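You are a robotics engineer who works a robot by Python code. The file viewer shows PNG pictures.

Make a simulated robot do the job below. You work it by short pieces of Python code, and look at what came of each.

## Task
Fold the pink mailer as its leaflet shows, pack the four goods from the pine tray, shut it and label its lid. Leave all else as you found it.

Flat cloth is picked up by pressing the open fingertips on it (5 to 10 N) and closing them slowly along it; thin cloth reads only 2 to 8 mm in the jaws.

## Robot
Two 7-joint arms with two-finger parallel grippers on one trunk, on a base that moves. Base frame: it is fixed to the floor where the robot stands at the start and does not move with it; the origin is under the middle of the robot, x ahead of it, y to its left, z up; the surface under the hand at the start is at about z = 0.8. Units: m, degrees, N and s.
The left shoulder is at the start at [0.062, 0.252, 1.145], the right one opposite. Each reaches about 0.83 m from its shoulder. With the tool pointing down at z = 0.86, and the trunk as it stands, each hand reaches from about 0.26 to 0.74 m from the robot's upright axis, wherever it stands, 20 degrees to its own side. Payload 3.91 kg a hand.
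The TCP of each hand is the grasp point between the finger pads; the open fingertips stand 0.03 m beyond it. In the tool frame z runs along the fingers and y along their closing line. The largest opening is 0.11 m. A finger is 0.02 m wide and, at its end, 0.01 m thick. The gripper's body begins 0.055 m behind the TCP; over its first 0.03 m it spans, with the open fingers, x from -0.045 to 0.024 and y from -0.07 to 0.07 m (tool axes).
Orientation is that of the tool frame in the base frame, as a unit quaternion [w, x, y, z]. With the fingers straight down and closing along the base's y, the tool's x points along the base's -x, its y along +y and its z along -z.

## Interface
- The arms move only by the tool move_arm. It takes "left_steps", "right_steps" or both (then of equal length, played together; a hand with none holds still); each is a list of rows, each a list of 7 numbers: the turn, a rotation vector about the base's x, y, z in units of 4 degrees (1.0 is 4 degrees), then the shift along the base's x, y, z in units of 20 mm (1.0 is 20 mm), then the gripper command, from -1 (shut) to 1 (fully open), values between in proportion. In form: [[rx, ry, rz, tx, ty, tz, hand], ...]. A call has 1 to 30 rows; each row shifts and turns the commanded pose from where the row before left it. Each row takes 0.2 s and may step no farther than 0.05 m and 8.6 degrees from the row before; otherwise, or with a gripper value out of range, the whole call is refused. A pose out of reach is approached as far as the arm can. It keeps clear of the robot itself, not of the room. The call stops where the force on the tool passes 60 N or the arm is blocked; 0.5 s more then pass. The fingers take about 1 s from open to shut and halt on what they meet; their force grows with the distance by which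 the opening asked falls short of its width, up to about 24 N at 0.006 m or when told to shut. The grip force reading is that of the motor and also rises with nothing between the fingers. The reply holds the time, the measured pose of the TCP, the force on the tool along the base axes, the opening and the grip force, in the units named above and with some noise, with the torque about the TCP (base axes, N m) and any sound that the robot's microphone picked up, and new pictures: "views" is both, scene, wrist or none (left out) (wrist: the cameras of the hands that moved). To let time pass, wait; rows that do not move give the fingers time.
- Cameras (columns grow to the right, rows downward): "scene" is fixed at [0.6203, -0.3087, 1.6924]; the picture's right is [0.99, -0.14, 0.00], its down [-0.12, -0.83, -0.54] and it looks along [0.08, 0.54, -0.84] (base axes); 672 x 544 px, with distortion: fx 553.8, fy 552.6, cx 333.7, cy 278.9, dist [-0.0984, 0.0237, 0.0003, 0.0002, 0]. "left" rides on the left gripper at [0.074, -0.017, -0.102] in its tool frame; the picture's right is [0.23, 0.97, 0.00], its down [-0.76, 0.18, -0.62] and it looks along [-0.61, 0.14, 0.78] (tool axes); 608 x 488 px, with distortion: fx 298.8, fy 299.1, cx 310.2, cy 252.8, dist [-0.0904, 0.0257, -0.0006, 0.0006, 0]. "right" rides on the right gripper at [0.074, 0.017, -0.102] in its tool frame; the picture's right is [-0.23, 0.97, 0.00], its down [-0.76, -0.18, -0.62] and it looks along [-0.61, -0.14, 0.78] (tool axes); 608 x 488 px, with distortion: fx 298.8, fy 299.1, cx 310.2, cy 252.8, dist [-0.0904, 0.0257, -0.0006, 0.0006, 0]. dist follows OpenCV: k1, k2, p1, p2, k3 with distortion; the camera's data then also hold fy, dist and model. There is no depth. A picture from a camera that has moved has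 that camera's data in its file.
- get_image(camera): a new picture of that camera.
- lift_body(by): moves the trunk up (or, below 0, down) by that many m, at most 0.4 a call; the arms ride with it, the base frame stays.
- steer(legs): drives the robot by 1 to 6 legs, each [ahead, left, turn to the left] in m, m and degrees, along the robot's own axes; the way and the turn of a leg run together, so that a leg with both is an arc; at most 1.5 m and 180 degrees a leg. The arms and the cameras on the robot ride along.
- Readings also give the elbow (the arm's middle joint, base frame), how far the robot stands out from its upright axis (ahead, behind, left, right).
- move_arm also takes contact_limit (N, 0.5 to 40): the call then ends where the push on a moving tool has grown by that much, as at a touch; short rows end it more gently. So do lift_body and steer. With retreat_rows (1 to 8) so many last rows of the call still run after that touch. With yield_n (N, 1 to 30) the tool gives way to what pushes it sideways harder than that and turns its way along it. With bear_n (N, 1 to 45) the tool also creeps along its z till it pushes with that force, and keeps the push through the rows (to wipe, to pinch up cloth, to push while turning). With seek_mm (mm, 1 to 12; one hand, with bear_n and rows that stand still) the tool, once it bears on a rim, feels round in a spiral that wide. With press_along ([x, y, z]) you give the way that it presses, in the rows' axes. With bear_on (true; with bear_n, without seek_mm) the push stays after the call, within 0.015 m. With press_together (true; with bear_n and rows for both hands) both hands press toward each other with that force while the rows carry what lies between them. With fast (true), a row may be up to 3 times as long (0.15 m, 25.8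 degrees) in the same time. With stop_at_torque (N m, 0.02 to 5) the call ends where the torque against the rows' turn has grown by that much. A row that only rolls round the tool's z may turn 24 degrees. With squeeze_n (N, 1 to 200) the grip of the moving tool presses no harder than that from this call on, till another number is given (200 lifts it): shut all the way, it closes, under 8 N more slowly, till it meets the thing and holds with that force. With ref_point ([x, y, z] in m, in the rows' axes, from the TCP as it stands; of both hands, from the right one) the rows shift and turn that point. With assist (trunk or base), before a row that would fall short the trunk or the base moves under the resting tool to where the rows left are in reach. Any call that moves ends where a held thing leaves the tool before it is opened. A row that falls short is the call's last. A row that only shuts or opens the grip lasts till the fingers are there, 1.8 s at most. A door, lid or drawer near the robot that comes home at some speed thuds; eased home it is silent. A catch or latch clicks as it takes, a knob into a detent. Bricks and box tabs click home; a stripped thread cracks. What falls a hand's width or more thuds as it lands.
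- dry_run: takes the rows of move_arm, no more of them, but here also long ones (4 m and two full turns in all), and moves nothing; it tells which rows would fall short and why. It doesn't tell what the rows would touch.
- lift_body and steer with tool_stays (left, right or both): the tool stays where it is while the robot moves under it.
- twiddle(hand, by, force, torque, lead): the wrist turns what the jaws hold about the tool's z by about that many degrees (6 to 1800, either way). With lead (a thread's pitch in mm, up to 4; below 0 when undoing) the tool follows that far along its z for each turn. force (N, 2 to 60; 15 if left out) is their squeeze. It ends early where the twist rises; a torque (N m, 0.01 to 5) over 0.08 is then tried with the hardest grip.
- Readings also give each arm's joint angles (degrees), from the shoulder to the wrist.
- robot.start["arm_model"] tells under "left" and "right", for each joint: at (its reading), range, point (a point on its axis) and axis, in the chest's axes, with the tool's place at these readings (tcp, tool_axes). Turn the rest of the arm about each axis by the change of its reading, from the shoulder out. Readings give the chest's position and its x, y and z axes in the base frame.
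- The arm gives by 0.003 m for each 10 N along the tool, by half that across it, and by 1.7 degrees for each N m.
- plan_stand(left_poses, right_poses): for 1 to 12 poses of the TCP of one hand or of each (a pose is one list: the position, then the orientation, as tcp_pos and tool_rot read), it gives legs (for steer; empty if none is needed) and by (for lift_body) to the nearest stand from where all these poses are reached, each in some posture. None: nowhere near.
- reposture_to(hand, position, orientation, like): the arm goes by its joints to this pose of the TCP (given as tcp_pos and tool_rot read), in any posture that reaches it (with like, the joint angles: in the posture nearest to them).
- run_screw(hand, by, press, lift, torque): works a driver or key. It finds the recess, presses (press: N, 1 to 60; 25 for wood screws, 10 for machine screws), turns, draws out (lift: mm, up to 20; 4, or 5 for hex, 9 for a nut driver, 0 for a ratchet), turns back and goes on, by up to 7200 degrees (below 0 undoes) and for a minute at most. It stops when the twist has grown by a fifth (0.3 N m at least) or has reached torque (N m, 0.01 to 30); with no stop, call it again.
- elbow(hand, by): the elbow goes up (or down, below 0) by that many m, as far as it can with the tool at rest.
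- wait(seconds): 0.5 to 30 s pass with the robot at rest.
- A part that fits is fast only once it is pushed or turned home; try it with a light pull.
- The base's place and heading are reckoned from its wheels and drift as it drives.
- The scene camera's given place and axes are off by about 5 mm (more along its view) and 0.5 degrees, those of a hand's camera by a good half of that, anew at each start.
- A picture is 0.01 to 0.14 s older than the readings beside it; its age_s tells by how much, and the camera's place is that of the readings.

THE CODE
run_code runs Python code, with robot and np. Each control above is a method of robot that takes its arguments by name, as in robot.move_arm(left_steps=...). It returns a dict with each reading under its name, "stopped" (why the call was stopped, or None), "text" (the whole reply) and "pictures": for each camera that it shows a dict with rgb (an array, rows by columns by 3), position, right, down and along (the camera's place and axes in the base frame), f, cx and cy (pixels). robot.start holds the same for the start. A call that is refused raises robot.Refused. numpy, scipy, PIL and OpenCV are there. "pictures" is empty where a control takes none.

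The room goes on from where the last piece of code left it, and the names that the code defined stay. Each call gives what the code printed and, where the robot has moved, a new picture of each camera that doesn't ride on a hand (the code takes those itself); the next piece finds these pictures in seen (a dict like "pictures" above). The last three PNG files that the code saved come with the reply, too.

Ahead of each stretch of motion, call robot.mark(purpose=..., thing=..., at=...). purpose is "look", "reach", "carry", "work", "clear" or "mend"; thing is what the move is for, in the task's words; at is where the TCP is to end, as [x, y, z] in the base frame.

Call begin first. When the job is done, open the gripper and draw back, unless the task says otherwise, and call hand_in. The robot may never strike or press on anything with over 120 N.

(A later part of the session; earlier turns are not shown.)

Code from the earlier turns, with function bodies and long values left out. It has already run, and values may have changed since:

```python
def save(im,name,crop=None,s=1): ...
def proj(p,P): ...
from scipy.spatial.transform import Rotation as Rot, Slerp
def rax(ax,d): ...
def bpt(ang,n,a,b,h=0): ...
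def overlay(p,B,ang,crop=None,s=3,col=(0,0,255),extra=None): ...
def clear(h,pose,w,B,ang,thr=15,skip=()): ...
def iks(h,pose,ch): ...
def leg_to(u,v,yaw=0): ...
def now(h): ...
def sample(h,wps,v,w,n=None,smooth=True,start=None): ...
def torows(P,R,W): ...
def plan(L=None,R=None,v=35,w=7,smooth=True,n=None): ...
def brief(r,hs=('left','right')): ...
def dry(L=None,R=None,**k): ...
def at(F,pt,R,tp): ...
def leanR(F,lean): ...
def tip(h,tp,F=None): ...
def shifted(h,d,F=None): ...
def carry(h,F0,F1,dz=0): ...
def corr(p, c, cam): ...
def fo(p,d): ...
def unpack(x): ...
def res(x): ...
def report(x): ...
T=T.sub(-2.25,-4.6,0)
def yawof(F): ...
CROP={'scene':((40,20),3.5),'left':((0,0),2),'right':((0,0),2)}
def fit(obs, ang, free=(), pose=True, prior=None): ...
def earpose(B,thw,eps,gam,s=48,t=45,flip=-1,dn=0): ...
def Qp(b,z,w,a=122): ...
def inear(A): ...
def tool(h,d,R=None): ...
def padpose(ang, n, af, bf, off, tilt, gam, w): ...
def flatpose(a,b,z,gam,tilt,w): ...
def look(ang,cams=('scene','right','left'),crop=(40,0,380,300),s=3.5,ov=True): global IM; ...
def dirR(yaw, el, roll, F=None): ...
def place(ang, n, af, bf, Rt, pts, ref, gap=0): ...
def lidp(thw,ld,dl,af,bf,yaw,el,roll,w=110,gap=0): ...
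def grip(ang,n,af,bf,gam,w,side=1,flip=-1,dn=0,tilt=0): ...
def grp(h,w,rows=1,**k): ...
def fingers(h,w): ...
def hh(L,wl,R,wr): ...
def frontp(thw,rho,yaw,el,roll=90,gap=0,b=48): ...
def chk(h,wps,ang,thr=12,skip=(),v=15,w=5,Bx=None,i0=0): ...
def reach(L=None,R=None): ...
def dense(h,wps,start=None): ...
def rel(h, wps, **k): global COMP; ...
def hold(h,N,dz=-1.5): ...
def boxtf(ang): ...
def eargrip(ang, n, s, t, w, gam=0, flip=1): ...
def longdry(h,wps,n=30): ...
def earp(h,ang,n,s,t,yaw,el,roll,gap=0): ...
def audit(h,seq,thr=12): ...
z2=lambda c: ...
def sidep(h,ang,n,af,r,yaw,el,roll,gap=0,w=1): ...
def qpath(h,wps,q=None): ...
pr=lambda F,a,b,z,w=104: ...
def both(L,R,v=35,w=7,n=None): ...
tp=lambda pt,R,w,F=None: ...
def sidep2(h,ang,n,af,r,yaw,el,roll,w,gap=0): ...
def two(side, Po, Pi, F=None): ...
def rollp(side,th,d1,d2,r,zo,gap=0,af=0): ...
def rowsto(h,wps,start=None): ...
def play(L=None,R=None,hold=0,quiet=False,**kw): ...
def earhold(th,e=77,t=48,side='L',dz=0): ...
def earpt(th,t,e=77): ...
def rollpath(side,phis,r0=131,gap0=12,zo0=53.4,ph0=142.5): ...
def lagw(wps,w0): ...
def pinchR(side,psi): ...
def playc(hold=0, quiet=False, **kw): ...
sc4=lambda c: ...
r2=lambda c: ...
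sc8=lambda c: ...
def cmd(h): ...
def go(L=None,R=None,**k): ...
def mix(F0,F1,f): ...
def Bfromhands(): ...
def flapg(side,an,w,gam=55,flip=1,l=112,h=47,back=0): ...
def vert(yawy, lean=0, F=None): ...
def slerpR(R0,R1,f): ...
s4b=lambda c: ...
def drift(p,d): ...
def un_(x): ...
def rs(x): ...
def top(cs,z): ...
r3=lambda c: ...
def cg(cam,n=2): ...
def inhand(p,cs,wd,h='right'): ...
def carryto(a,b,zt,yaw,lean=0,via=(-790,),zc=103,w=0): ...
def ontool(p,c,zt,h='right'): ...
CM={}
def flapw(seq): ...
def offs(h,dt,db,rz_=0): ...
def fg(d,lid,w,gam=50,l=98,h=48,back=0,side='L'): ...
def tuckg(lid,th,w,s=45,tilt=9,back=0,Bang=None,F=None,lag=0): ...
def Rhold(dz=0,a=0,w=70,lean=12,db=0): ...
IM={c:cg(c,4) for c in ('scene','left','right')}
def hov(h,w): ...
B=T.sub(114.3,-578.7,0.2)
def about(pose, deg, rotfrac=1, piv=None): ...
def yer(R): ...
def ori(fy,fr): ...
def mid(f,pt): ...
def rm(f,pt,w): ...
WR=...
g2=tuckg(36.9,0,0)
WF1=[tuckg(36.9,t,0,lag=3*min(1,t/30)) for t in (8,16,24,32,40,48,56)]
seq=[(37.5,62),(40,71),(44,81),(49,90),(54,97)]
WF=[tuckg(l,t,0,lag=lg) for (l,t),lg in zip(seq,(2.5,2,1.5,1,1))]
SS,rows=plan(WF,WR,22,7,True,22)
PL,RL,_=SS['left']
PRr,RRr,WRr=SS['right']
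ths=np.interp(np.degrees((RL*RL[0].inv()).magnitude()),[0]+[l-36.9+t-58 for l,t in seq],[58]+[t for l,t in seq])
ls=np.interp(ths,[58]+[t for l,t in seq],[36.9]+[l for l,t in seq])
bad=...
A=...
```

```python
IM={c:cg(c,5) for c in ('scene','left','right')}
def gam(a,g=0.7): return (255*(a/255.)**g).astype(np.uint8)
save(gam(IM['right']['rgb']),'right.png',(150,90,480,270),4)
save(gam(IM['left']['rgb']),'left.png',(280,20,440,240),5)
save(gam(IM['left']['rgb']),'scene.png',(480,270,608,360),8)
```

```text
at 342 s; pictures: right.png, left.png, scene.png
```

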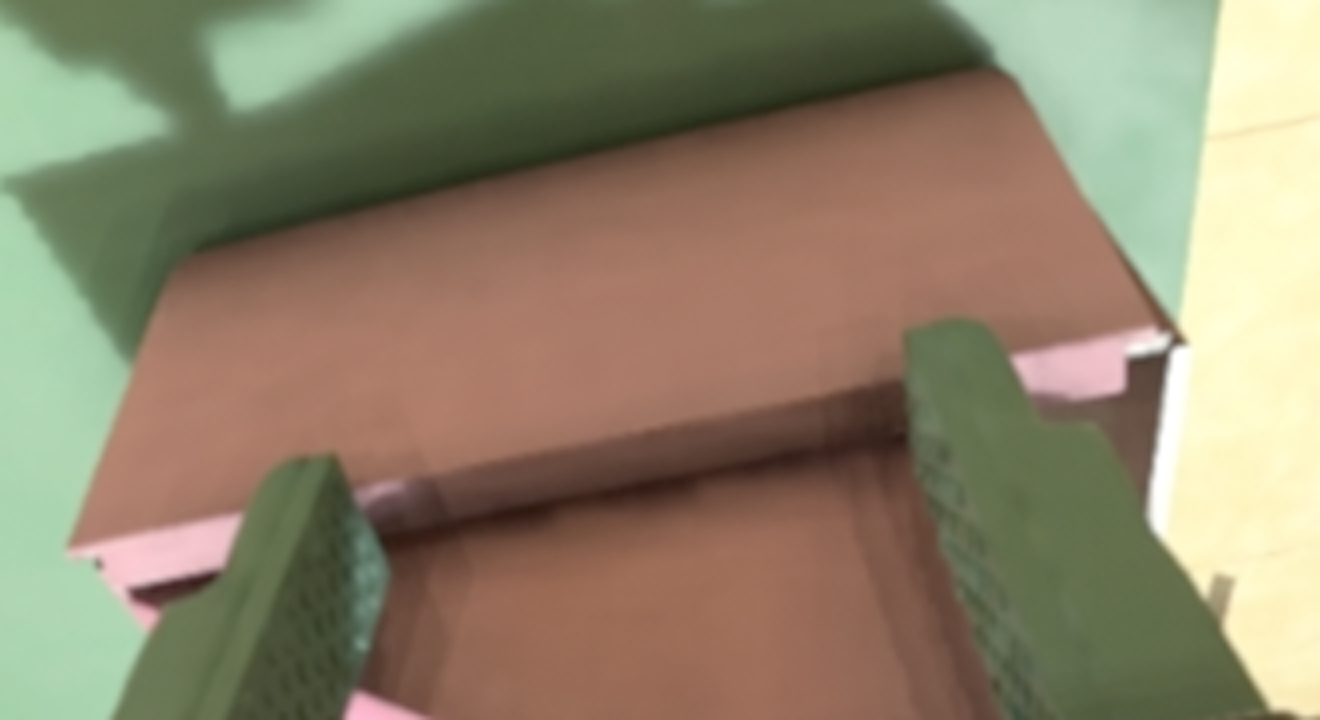

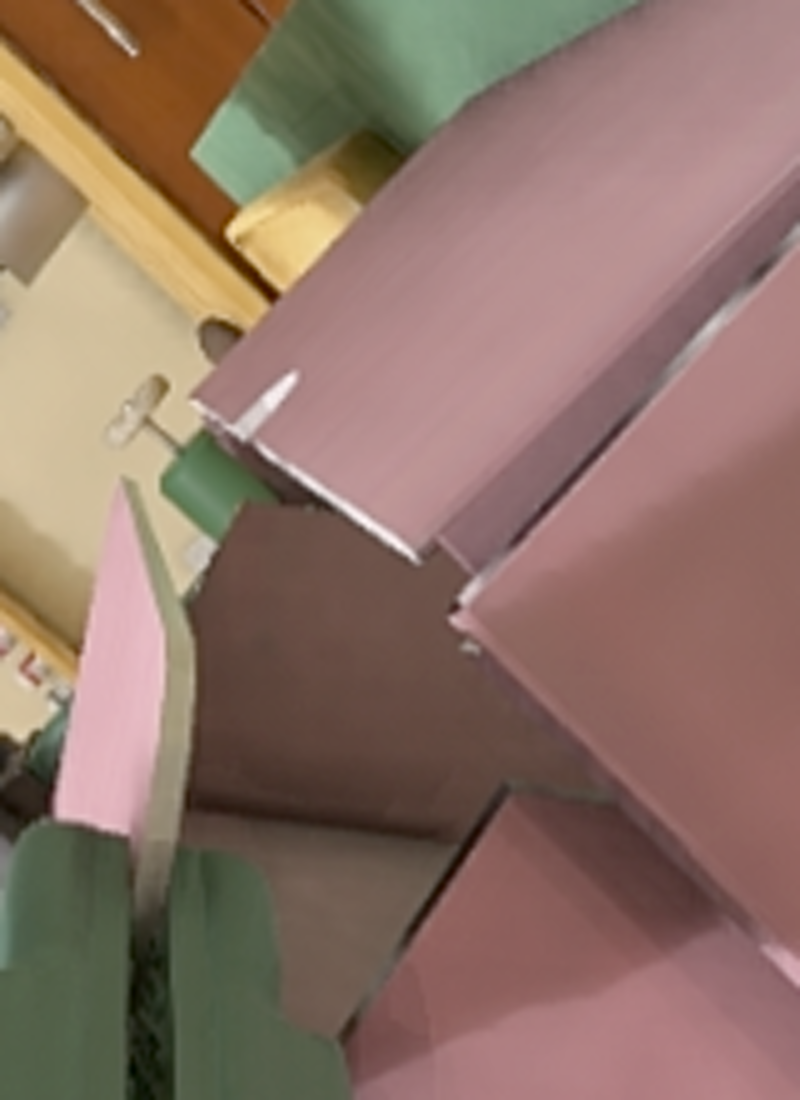

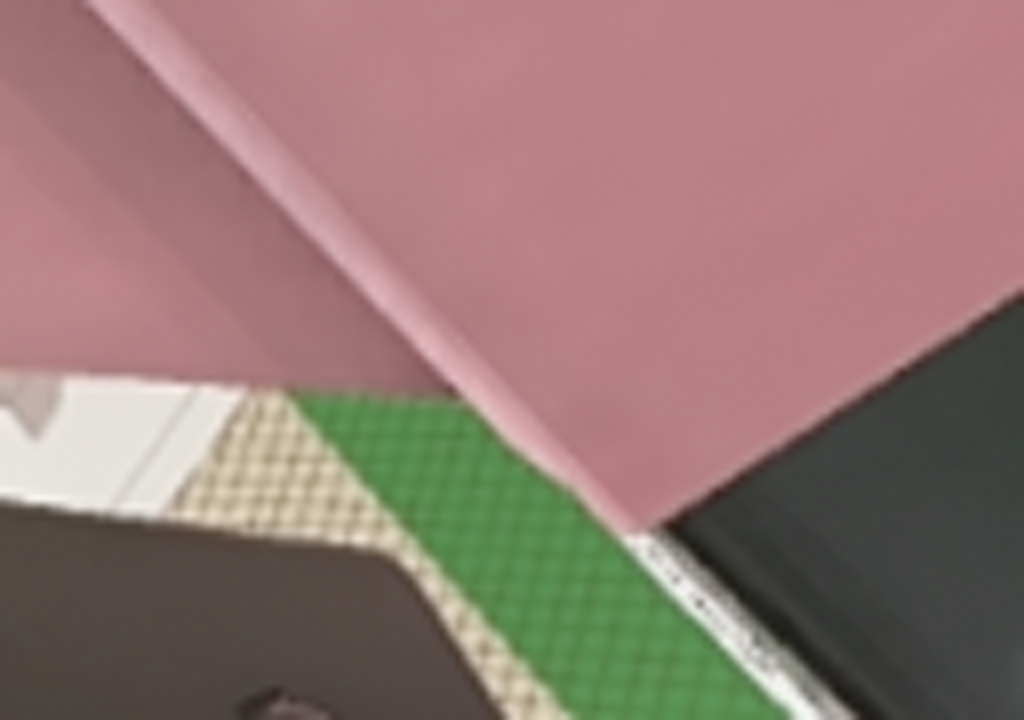

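```python
CROP['left']=((0,0),2);CROP['right']=((0,0),2)
def z2(uv,o,s): return tuple(((np.array(uv)+0.5)/s+o)*2-0.5)
zr=lambda uv:z2(uv,np.array((150,90)),4);zl=lambda uv:z2(uv,np.array((280,20)),5);zl2=lambda uv:z2(uv,np.array((480,270)),8)
oR=[('right','oR',(76.5,-195.2,-1.5),zr((70,548))),('right','oR',(-76.5,-195.2,-1.5),zr((1155,325))),('right','oR',(76.5,-117.7,-1.5),zr((178,265))),('right','oR',(-76.5,-117.7,-1.5),zr((1015,78))),
 ('right','F',(-153,-113.8,-1.5),zr((1187,345))),('right','tuck',(365.9,-96.1,0),zr((1226,579)))]
oL=[('left','F',(-153,113.8,-1.5),zl((418,562))),('left','F',(-153,-113.8,-1.5),zl((192,403))),('left','F',(-75.5,-113.8,-1.5),zl((465,103))),('left','oL',(-76.5,195.2,-1.5),zl((470,607))),('left','oL',(76.5,195.2,-1.5),zl2((655,528))),
 ('left','dL',(270.8,175.6,-1.5),zl((510,786))),('left','dR',(270.8,-175.6,0),zl((245,502))),('left','tuck',(370.8,-83.4,-1.5),zl((124,478))),('left','tuck',(370.8,83.4,-1.5),zl((163,620))),
 ('left','lid',(205,106.9,-1.5),(0,0))][:-1]
CROP['scene']=((150,170),4)
oS=[('scene','lid',(299.2,106.9,-1.5),(187,232)),('scene','oL',(76.5,195.2,-1.5),(481,229)),('scene','oR',(76.5,-195.2,-1.5),(697,640))]
for o in (oL,oR,oL+oR+oS):
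    F_,a_=fit(o,{**A,'dL':90.5,'dR':90.5},('lid','tuck','F'))
    hp=bpt(a_,'lid',152.055,0);tp_=bpt(a_,'tuck',370.8,0,-1.5);wl=bpt(a_,'F',-153,0,1.5)
    print('tip',tp_.round(1),'wall',wl.round(1),'margin',round(np.linalg.norm(wl-hp)-np.linalg.norm(tp_-hp),1))
    R,t=boxtf(a_)['tuck'];P,Rt=now('left');print('grip',((F_.inv(P+Rt[:,2]*.009)-t)@R-[299.2,0,0]).round(1),(R.T@F_.R.T@Rt).round(3)[2])
save(overlay(IM['left'],F_,a_,None,2),'left.png');save(overlay(IM['right'],F_,a_,None,2),'right.png')
```

```text
pose [ 119.9 -580.3    0.2] {'lid': np.float64(56.4), 'tuck': np.float64(92.5), 'F': np.float64(87.0)} res [-0.3 -0.9  0.6  1.   2.2 -1.4  0.5  0.5 -0.6  0.3 -0.3 -1.6 -0.1 -0.5 -0.7 -0.2  0.4  1.9]
tip [-86.1   0.   97.6] wall [-78.1   0.   78.9] margin -9.2
grip [ 42.7 110.8  -1.5] [0.043 0.999 0.012]
pose [ 120.1 -581.3    0.3] {'lid': np.float64(55.2), 'tuck': np.float64(93.6), 'F': np.float64(86.3)} res [ 0.9  0.1 -0.8  0.3  1.  -2.7 -2.7 -4.8  0.2  1.1 -0.   0. ]
tip [-84.6   0.  100.1] wall [-79.    0.   78.9] margin -7.1
grip [ 45.7 111.9  -1.6] [0.045 0.999 0.011]
pose [ 119.9 -580.5    0.2] {'lid': np.float64(56.3), 'tuck': np.float64(92.8), 'F': np.float64(86.7)} res [-0.7 -1.3  0.4  0.8  2.3 -1.3  0.5  0.5 -0.8  0.1 -0.5 -1.4 -0.1 -0.2 -0.4  0.1  0.7  2.2  1.9  0.6 -0.4  1.3  1.9 -2.1 -2.2 -3.7 -0.2  2.2  0.8 -2.   4.8
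 -0.1 -0.  -0.3  0.6 -0.1]
tip [-85.8   0.   97.6] wall [-78.5   0.   78.9] margin -8.6
grip [ 42.9 111.   -1.7] [0.04  0.999 0.011]
at 342 s; pictures: left.png, right.png
```

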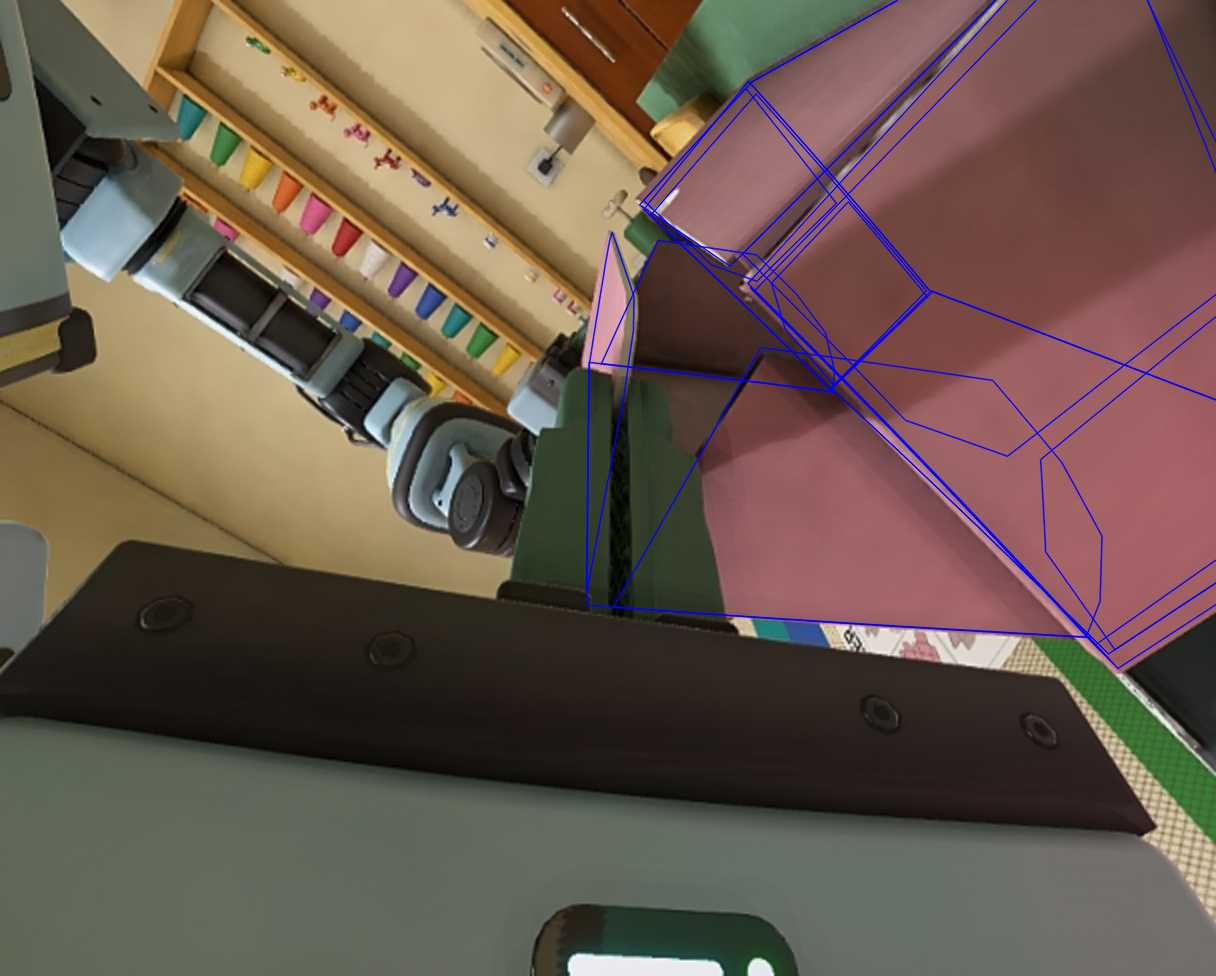

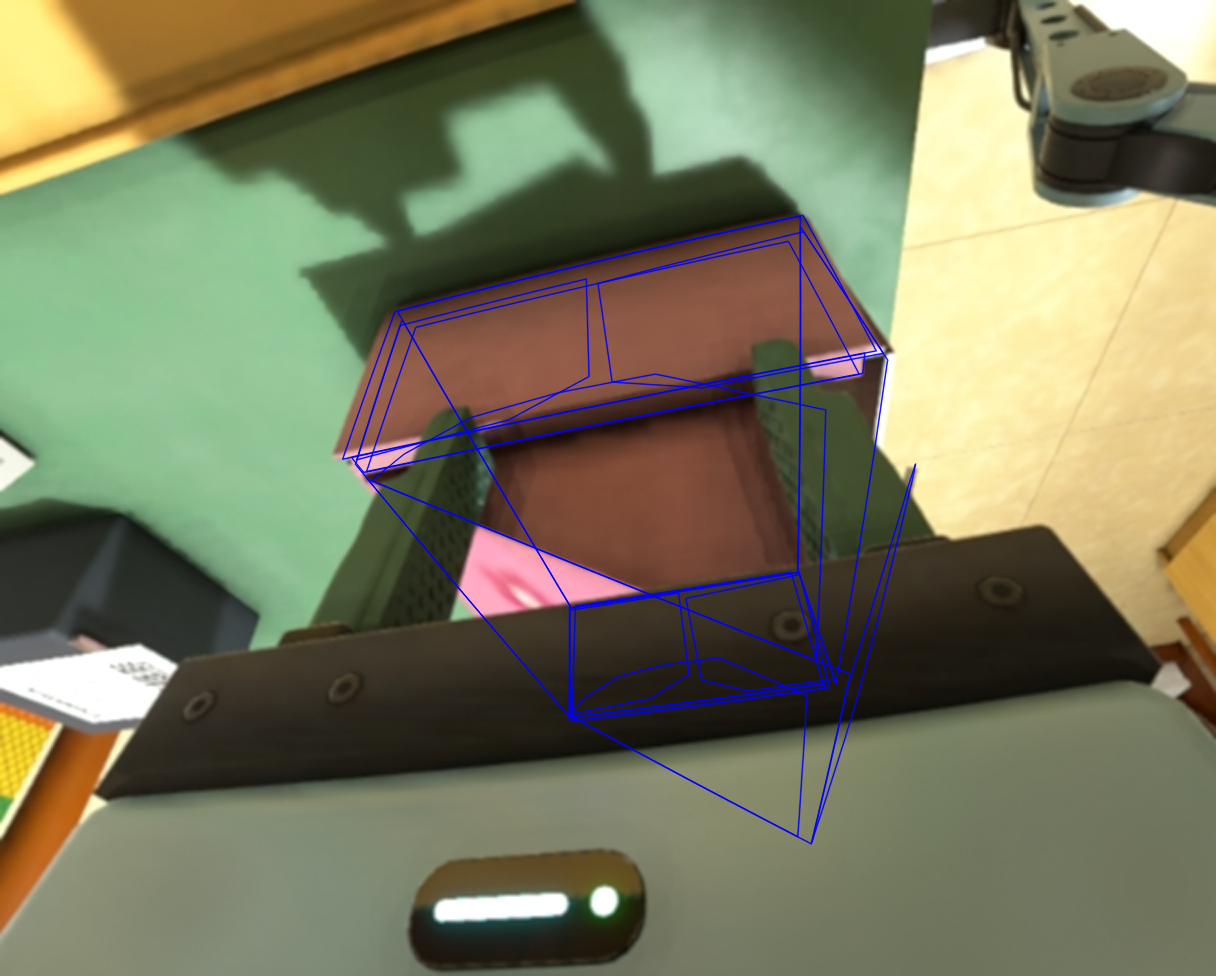

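```python
B=F_;A={**A,**a_}
def tuckT(an):
    R,t=boxtf(an)['tuck'];return B.p(t),B.R@R
t0,Rk=tuckT(A);Pc,Rc=CM['left'];REL=(Rk.T@(Pc-t0),Rk.T@Rc)
def tk(lid,th,Bg,w=0):
    t1,R1=tuckT({**A,'lid':lid,'tuck':th,'B':Bg});return (t1+R1@REL[0],R1@REL[1],w)
for l,t,bg in ((59,96,88),(62,98.5,85.5),(65,98.5,85.5),(69,98.5,85.5),(70,98.5,85.5)):
    an={**A,'lid':l+(90-bg),'tuck':t,'B':bg};print(l,bpt(an,'tuck',370.8,0,-1.5).round(1),clear('left',tk(an['lid'],t,bg)[:2],2.5,B,an,9,skip=('tuck',)))
gh2=Rhold(1.5,a=-9,db=0)
print(clear('right',gh2[:2],70,B,A,9))
robot.mark(purpose='work',thing='right side wall of the pink mailer, to hold it down',at=Rhold(0,a=-9)[0].tolist())
r=go(R=[gh2],n=3,contact_limit=6,quiet=True)
r=hold('right',20);brief(r)
look(A,cams=('right',))
```

```text
59 [-79.5   0.   89.5] {'f+:dL': 5}
62 [-73.7   0.   79.9] {'f+:dL': 4}
65 [-73.6   0.   71.7] {'f+:dL': 4, 'f+:tL': 9}
69 [-72.8   0.   60.9] {'f+:dL': 4, 'f+:eFL': 3, 'f+:oL': 2, 'f+:tL': 0, 'f+:iL': 1, 'f-:F': 1, 'f-:eFL': 5, 'f-:oL': 3, 'f-:tL': 2, 'f-:iL': 2}
70 [-72.5   0.   58.3] {'f+:dL': 4, 'f+:eFL': 2, 'f+:oL': 2, 'f+:tL': 1, 'f+:iL': 1, 'f-:F': 1, 'f-:eFL': 3, 'f-:oL': 2, 'f-:tL': 0, 'f-:iL': 1}
{'f+:dR': 6, 'f+:eFR': 7, 'f+:oR': 4, 'f+:tR': 4, 'f+:iR': 5, 'f-:dR': 6, 'f-:oR': 4, 'f-:tR': 4, 'f-:iR': 5}
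t=344.0 stop=None
 l T[  48.3 -460.7  123.9] B[-71.3 120.  123.9] F[2.  1.  0.1] Tq[0.09 0.2  0.09] w=2.1 g=24.2 q=[ 42  34 -13  99 117 -80 -44]
 r T[ 110.5 -709.5  107.1] B[  -9.8 -129.   107.1] F[-3.  -2.6 19.1] Tq[0.19 0.23 0.15] w=70.2 g=0.1 q=[ 129   23 -118   94  108  -56  -28]
 right joints allow a turn about the tool's z of: [220.0, -140.0]
at 344 s; pictures: scene, right.png
```

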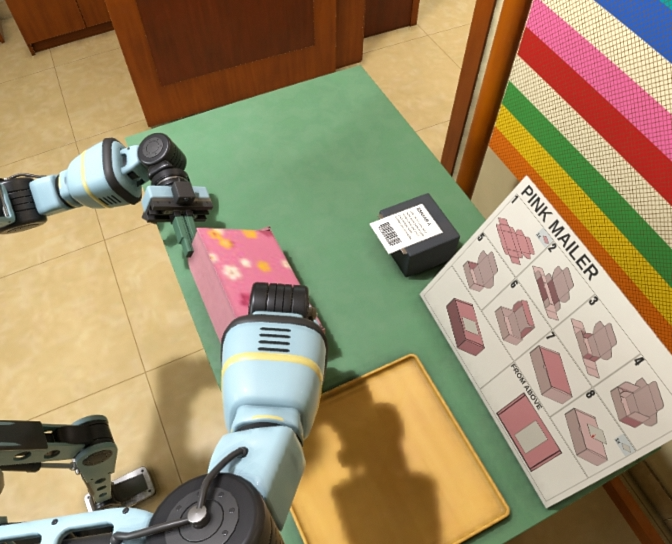

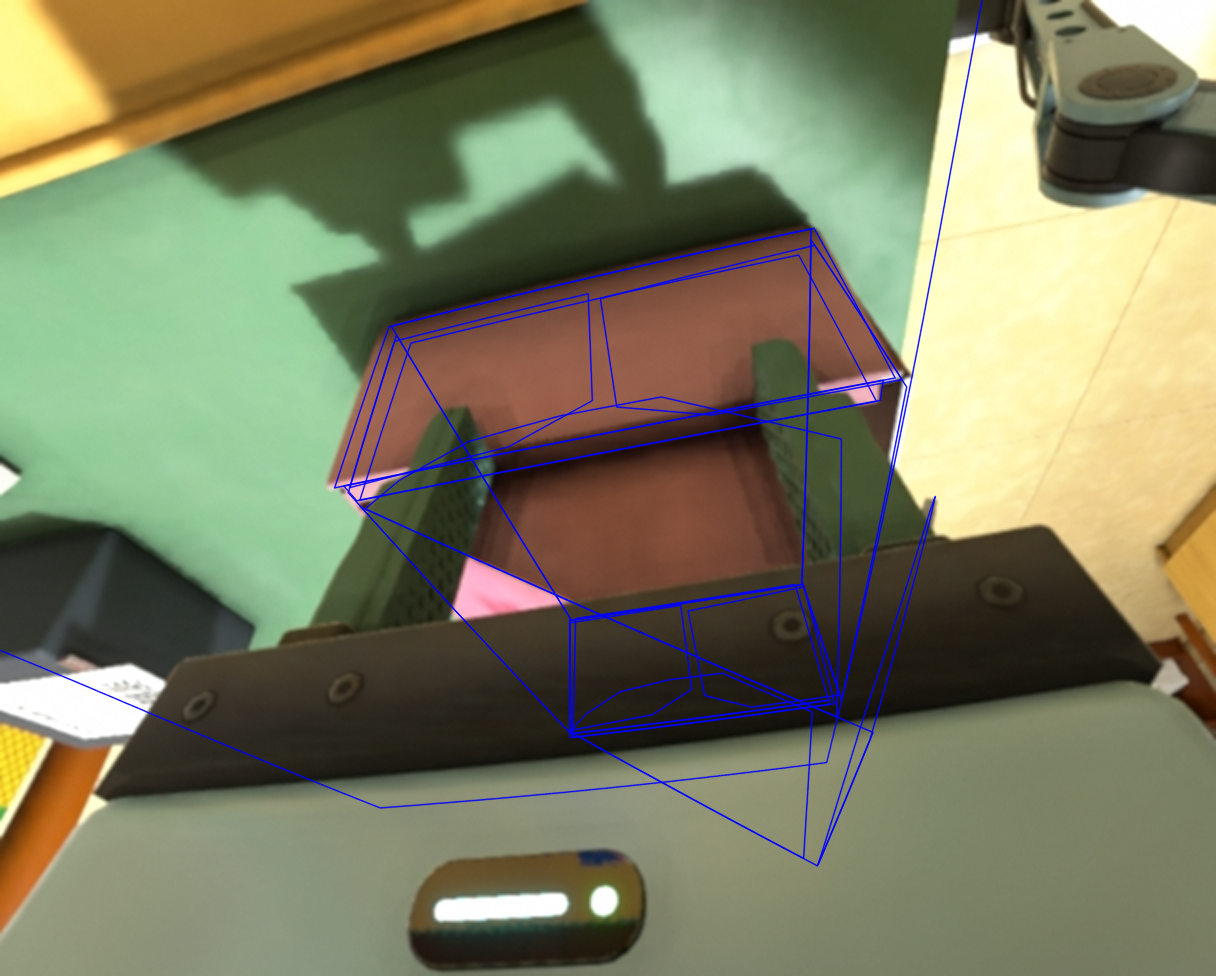

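```python
Wk=[tk(57.5+2,95.5,88),tk(60.5+4.5,98.5,85.5)]
robot.mark(purpose='work',thing='tuck of the pink mailer, inside the front wall',at=Wk[-1][0].tolist())
r=go(L=Wk,n=5,hold=2,contact_limit=12)
A={**A,'lid':65,'tuck':98.5,'B':85.5}
look(A,cams=('right','left'))
save(gam(IM['left']['rgb']),'scene.png',(280,60,440,260),5)
```

```text
t=345.6 stop=None
 l T[  53.5 -461.6  113.3] B[-66.  119.1 113.3] F[-4.9  2.5  2.5] Tq[-0.11  0.1  -0.01] w=2.1 g=23.7 q=[ 42  33 -12  97 115 -81 -55]
 r T[ 112.1 -709.1  107.4] B[  -8.2 -128.6  107.4] F[ 0.2 -2.5 18.8] Tq[ 0.22  0.3  -0.18] w=70.2 g=0.2 q=[ 129   23 -118   94  108  -56  -27]
 left joints allow a turn about the tool's z of: [120.0, -260.0]
at 346 s; pictures: scene, right.png, left.png, scene.png
```

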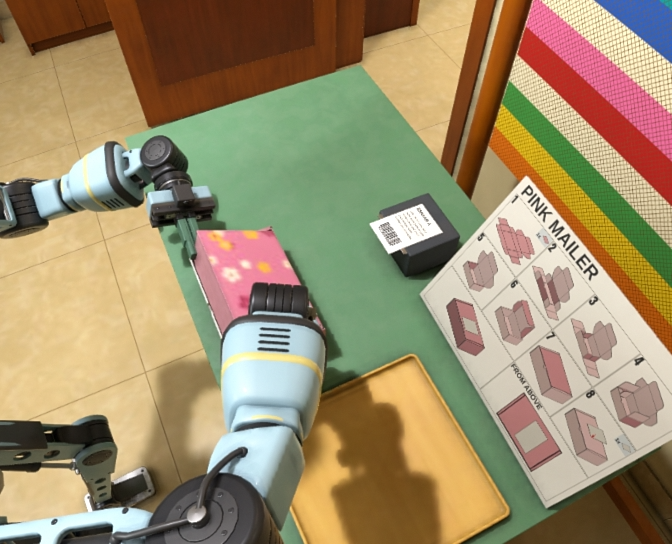

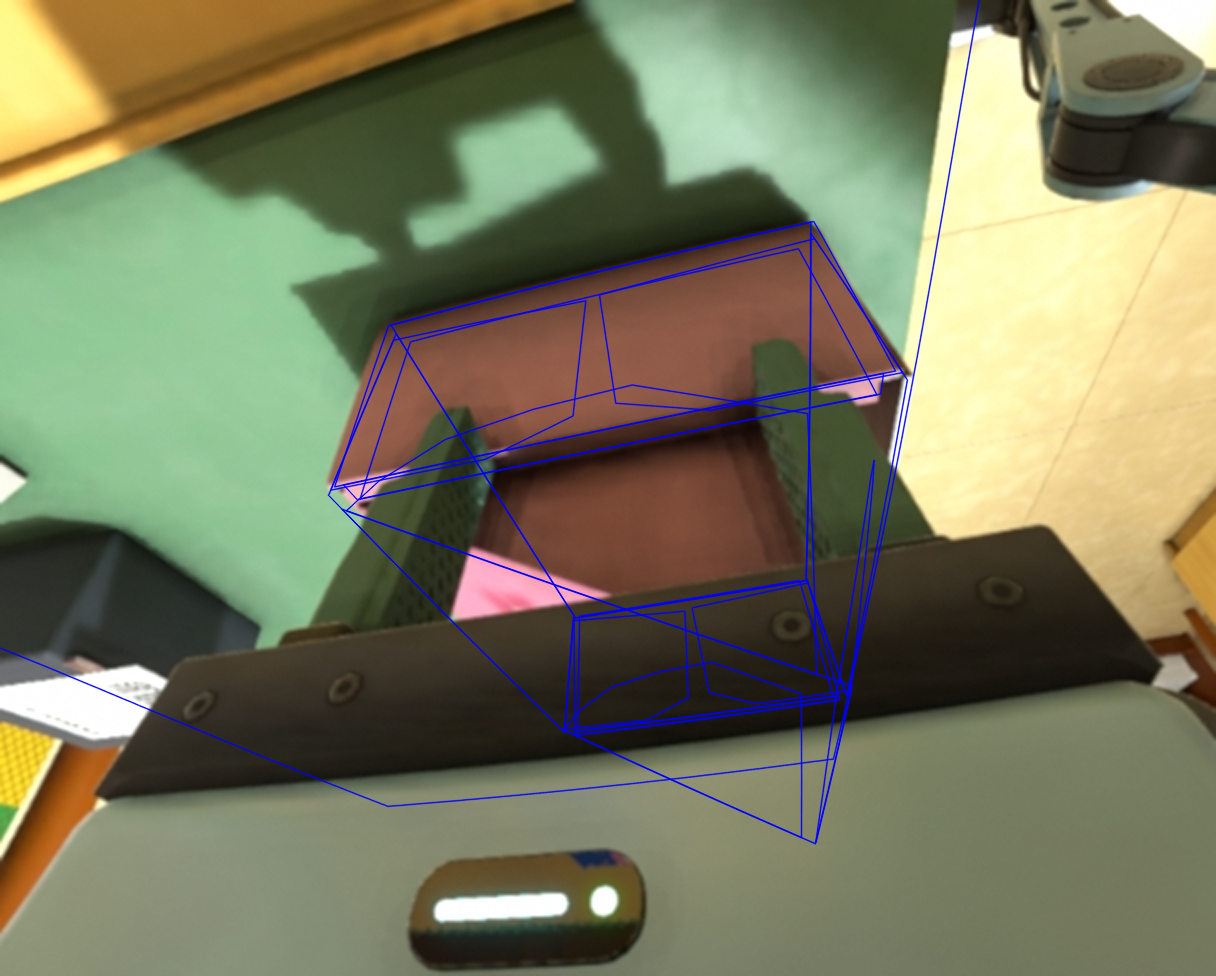

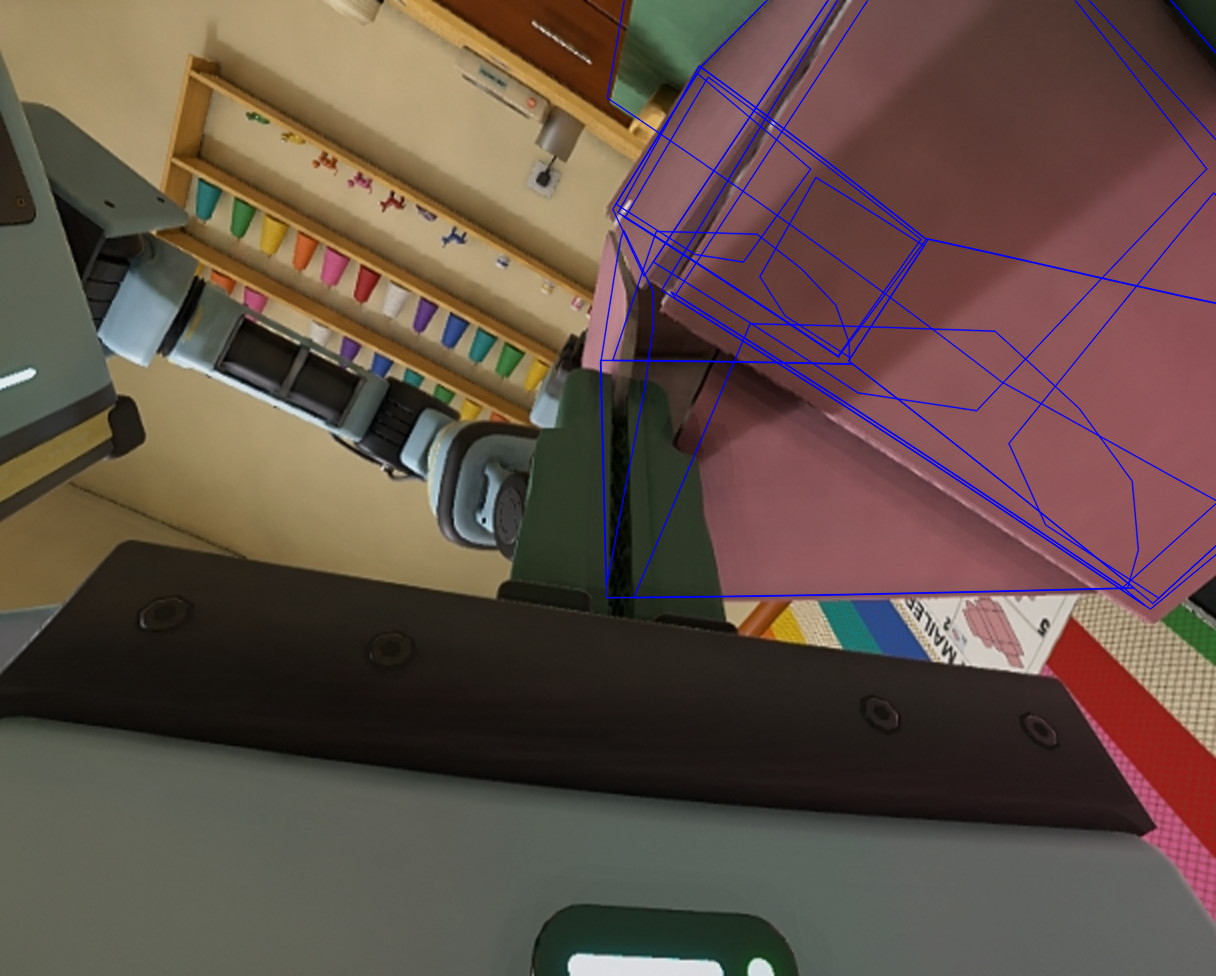

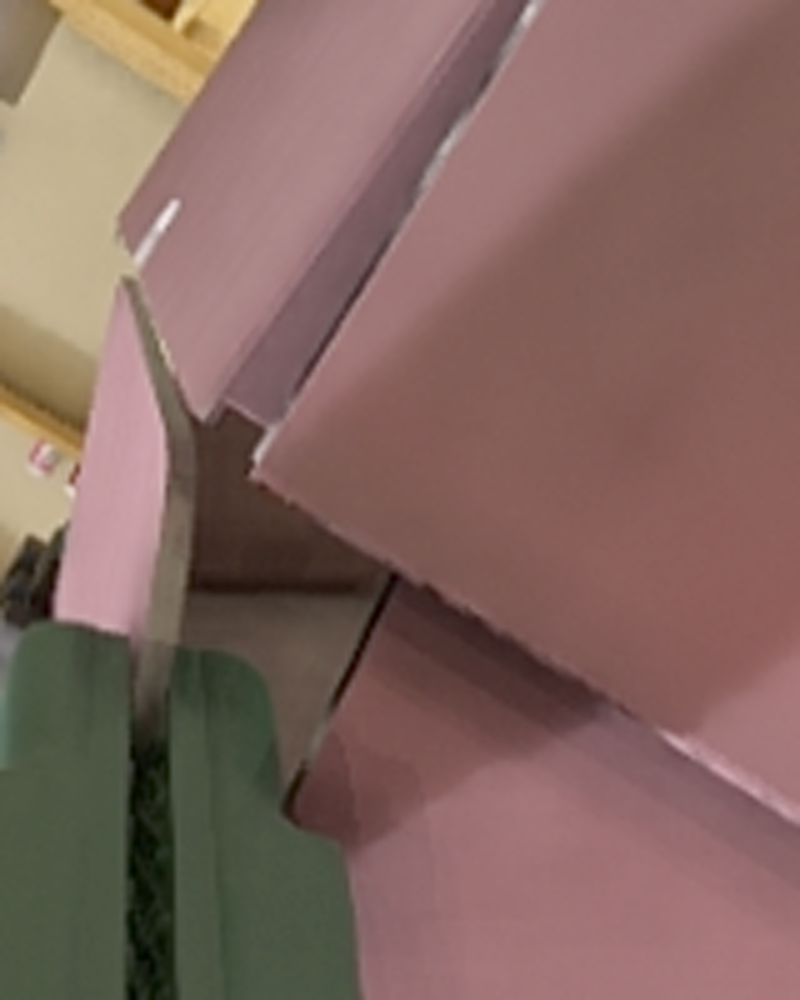

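```python
IM={c:cg(c,5) for c in ('scene','left','right')}
print(B.inv(CM['left'][0]).round(1),np.degrees(Rot.from_matrix(B.R.T@now('left')[1]@CM['left'][1].T@B.R).as_rotvec()).round(1))
save(gam(IM['right']['rgb']),'right.png',(150,90,480,290),4)
save(gam(IM['left']['rgb']),'left.png',(290,90,370,190),10)
save(IM['scene'],'scene.png',(170,210,290,350),7)
```

```text
[-63.9 118.7 113.5] [-0.   0.  -0.3]
at 346 s; pictures: right.png, left.png, scene.png
```

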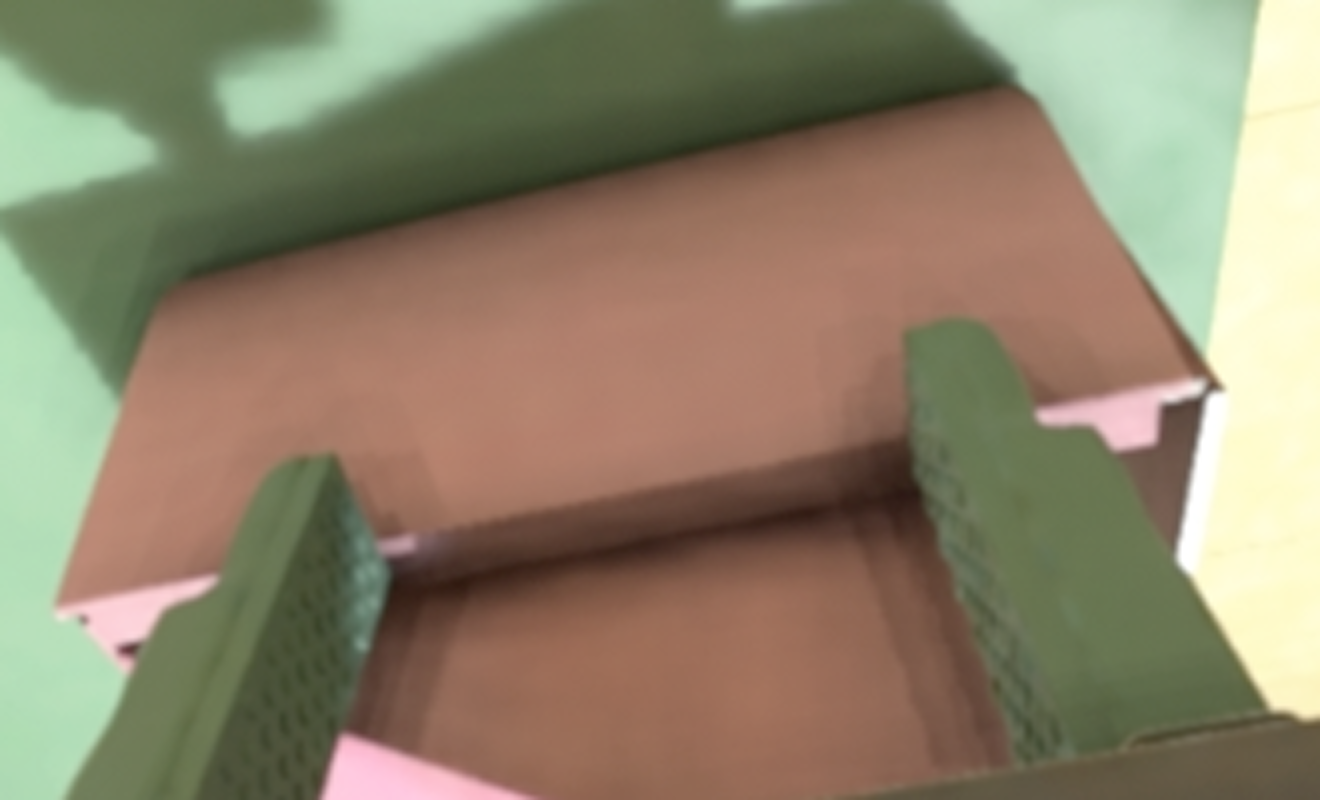

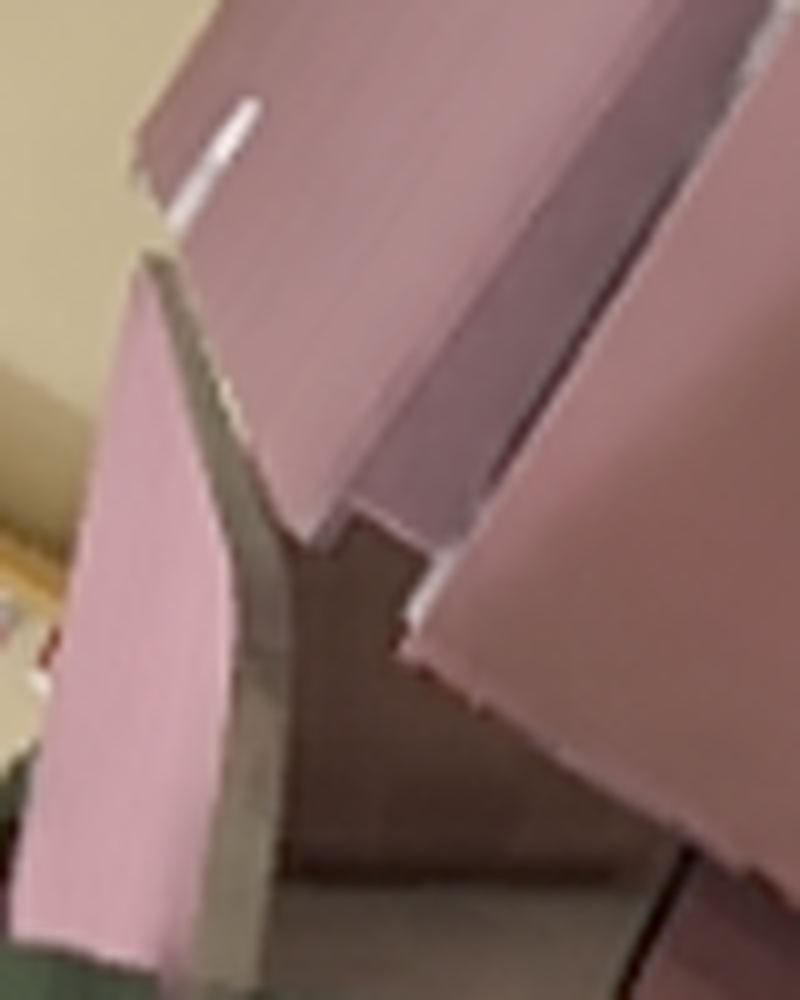

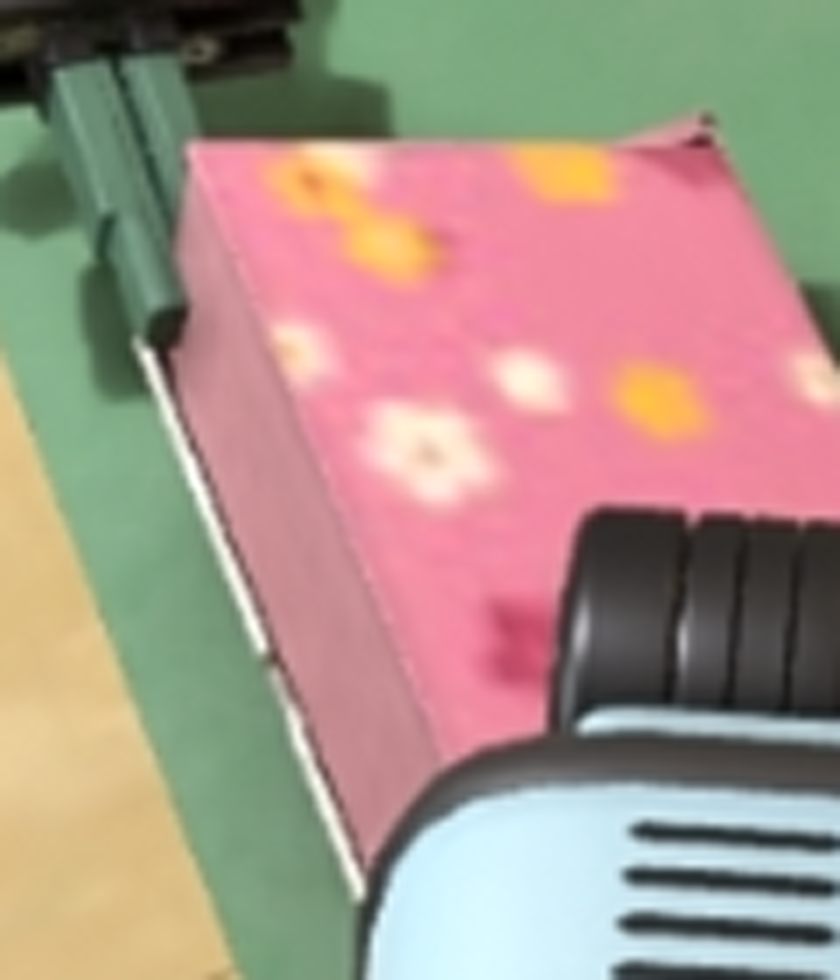

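```python
zl=lambda uv:z2(uv,np.array((290,90)),10);zl5=lambda uv:z2(uv,np.array((280,60)),5)
oL=[('left','F',(-153,113.8,-1.5),zl((305,545))),('left','F',(-153,-113.8,-1.5),zl((130,160))),('left','oL',(-76.5,195.2,-1.5),zl((420,645))),('left','oL',(76.5,195.2,-1.5),(1158,620)),
 ('left','tuck',(370.8,-83.4,-1.5),zl((143,258))),('left','tuck',(370.8,83.4,-1.5),zl((228,545))),('left','tuck',(370.8,83.4,1.5),zl((288,550)))]
oR=[('right','oR',(76.5,-195.2,-1.5),zr((57,608))),('right','oR',(-76.5,-195.2,-1.5),zr((1200,378))),('right','oR',(76.5,-117.7,-1.5),zr((165,292))),('right','oR',(-76.5,-117.7,-1.5),zr((1035,97))),('right','F',(-153,-113.8,-1.5),zr((1226,390)))]
zs=lambda uv:tuple((((np.array(uv)+0.5)/7+(170,210))-(150,170))*4-0.5)
oS=[('scene','lid',(299.2,106.9,-1.5),zs((190,143))),('scene','oL',(76.5,195.2,-1.5),zs((708,116))),('scene','lid',(152.1,106.9,-1.5),zs((718,143))),('scene','F',(-153,113.8,0),zs((141,340)))]
for o in (oL,oL+oR+oS):
    F_,a_=fit(o,{**A,'B':90,'lid':61,'tuck':100},('lid','tuck','F'))
    hp=bpt(a_,'lid',152.055,0);tp_=bpt(a_,'tuck',370.8,0,-1.5);wl=bpt(a_,'F',-153,0,1.5)
    print('tip',tp_.round(1),'wall',wl.round(1),'margin',round(np.linalg.norm(wl-hp)-np.linalg.norm(tp_-hp),1))
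    R,t=boxtf(a_)['tuck'];P,Rt=now('left');print('grip',((F_.inv(P+Rt[:,2]*.009)-t)@R-[299.2,0,0]).round(1),(R.T@F_.R.T@Rt).round(3)[2])
print(B.inv(IM['scene']['position']).round())
p=IM['scene'];g=p['rgb'].astype(float)
from scipy.ndimage import map_coordinates
for b in (70,30,-20,-50):
    aa=np.arange(-88,-66,1.0);prof=0
    for db in np.arange(-12,13,1.):
        uv=proj(p,F_.p(np.c_[aa,np.full(len(aa),b+db),np.full(len(aa),79.)]));prof=prof+map_coordinates(g[...,1],[uv[:,1],uv[:,0]],order=3)/25
    print(b,prof.round().astype(int))
print(aa)
```

```text
pose [ 119.2 -577.8   -0.2] {'lid': np.float64(59.6), 'tuck': np.float64(99.7), 'F': np.float64(87.5)} res [ 0.5 -3.   2.3 -2.6  0.2 -3.4  1.4 -0.9 -0.2 -2.1 -0.1  0.3  0.2  0.6]
tip [-78.1   0.   86. ] wall [-77.4   0.   79. ] margin -0.8
grip [ 43.2 107.1   0.2] [0.044 0.999 0.008]
pose [ 119.3 -578.    -0. ] {'lid': np.float64(59.5), 'tuck': np.float64(99.9), 'F': np.float64(87.2)} res [ -0.2  -3.6   2.3  -2.6  -0.2  -3.7   1.2  -1.    0.1  -1.6  -0.2   0.4   0.1   0.8   4.2   1.4  -0.4   1.7   4.4   0.2  -0.4  -2.   -0.    4.1 144.9 222.2
 129.2 228.8 129.9 228.7 147.7 220.9]
tip [-77.9   0.   86.2] wall [-77.8   0.   78.9] margin -0.3
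grip [ 43.4 107.5   0.3] [0.044 0.999 0.005]
[ -93. -505.  893.]
70 [170 170 167 162 165 190 231 248 211 142 108 129 152 154 150 148 147 146 145 145 144 143]
30 [151 150 147 142 148 182 229 244 200 133 107 127 144 144 141 140 141 141 141 141 141 142]
-20 [148 146 143 140 148 180 222 233 184 123 111 130 141 140 138 138 138 138 137 137 138 138]
-50 [146 144 140 138 151 191 235 230 169 112 101 114 119 120 124 130 135 137 140 143 147 150]
[-88. -87. -86. -85. -84. -83. -82. -81. -80. -79. -78. -77. -76. -75. -74. -73. -72. -71. -70. -69. -68. -67.]
at 346 s; pictures: none, as the robot has not moved
```

```python
B=T.sub(119.6,-579.2,0.1);A={**A,'B':90,'lid':59.8,'tuck':100,'F':87}
def ab(pose,deg,da=0):
    hp=B.p(bpt(A,'lid',152.055,0));Rr=B.R@rax((0,-1,0),deg)@B.R.T;return (hp+Rr@(pose[0]-hp)+B.R@[da/1000,0,0],Rr@pose[1],0)
for d in (6,7,8):
    an={**A,'lid':59.8+d};print(d,bpt(an,'tuck',370.8,0,-1.5).round(1),clear('left',ab(now('left'),d)[:2],2.5,B,an,9,skip=('tuck',)))
Wk=[ab(CM['left'],1.2,1.2),ab(CM['left'],3.5,1.5),ab(CM['left'],7,1.0)]
robot.mark(purpose='work',thing='tuck of the pink mailer, inside the front wall',at=Wk[-1][0].tolist())
r=go(L=Wk,n=6,hold=2,contact_limit=7)
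A={**A,'lid':66.8}
look(A,cams=('left',))
save(gam(IM['left']['rgb']),'right.png',(270,70,390,220),7)
save(cg('scene',4),'scene.png',(170,210,290,350),7)
```

```text
6 [-77.7   0.   69.3] {'f+:dL': 1, 'f+:eFL': 9, 'f+:oL': 6, 'f+:tL': 6, 'f+:iL': 6, 'f-:F': 7, 'f-:tL': 9, 'f-:iL': 9}
7 [-77.5   0.   66.6] {'f+:dL': 1, 'f+:eFL': 6, 'f+:oL': 4, 'f+:tL': 3, 'f+:iL': 4, 'f-:F': 4, 'f-:oL': 7, 'f-:tL': 6, 'f-:iL': 6}
8 [-77.3   0.   64. ] {'f+:F': 9, 'f+:dL': 1, 'f+:eFL': 4, 'f+:oL': 2, 'f+:tL': 1, 'f+:iL': 1, 'f-:F': 1, 'f-:eFL': 7, 'f-:oL': 5, 'f-:tL': 3, 'f-:iL': 3}
t=347.4 stop=None
 l T[  51.6 -460.    98.2] B[-67.7 119.4  98.2] F[-2.3  2.1  0.2] Tq[ 0.05  0.13 -0.13] w=2.0 g=24.2 q=[ 40  32 -12  96 113 -80 -64]
 r T[ 112.3 -709.   107.2] B[  -7.6 -129.8  107.2] F[-1.1 -2.2 19.7] Tq[ 0.21  0.28 -0.24] w=70.2 g=0.1 q=[ 129   23 -118   94  107  -55  -27]
 left joints allow a turn about the tool's z of: [110.0, -270.0]
at 347 s; pictures: scene, left.png, right.png, scene.png
```

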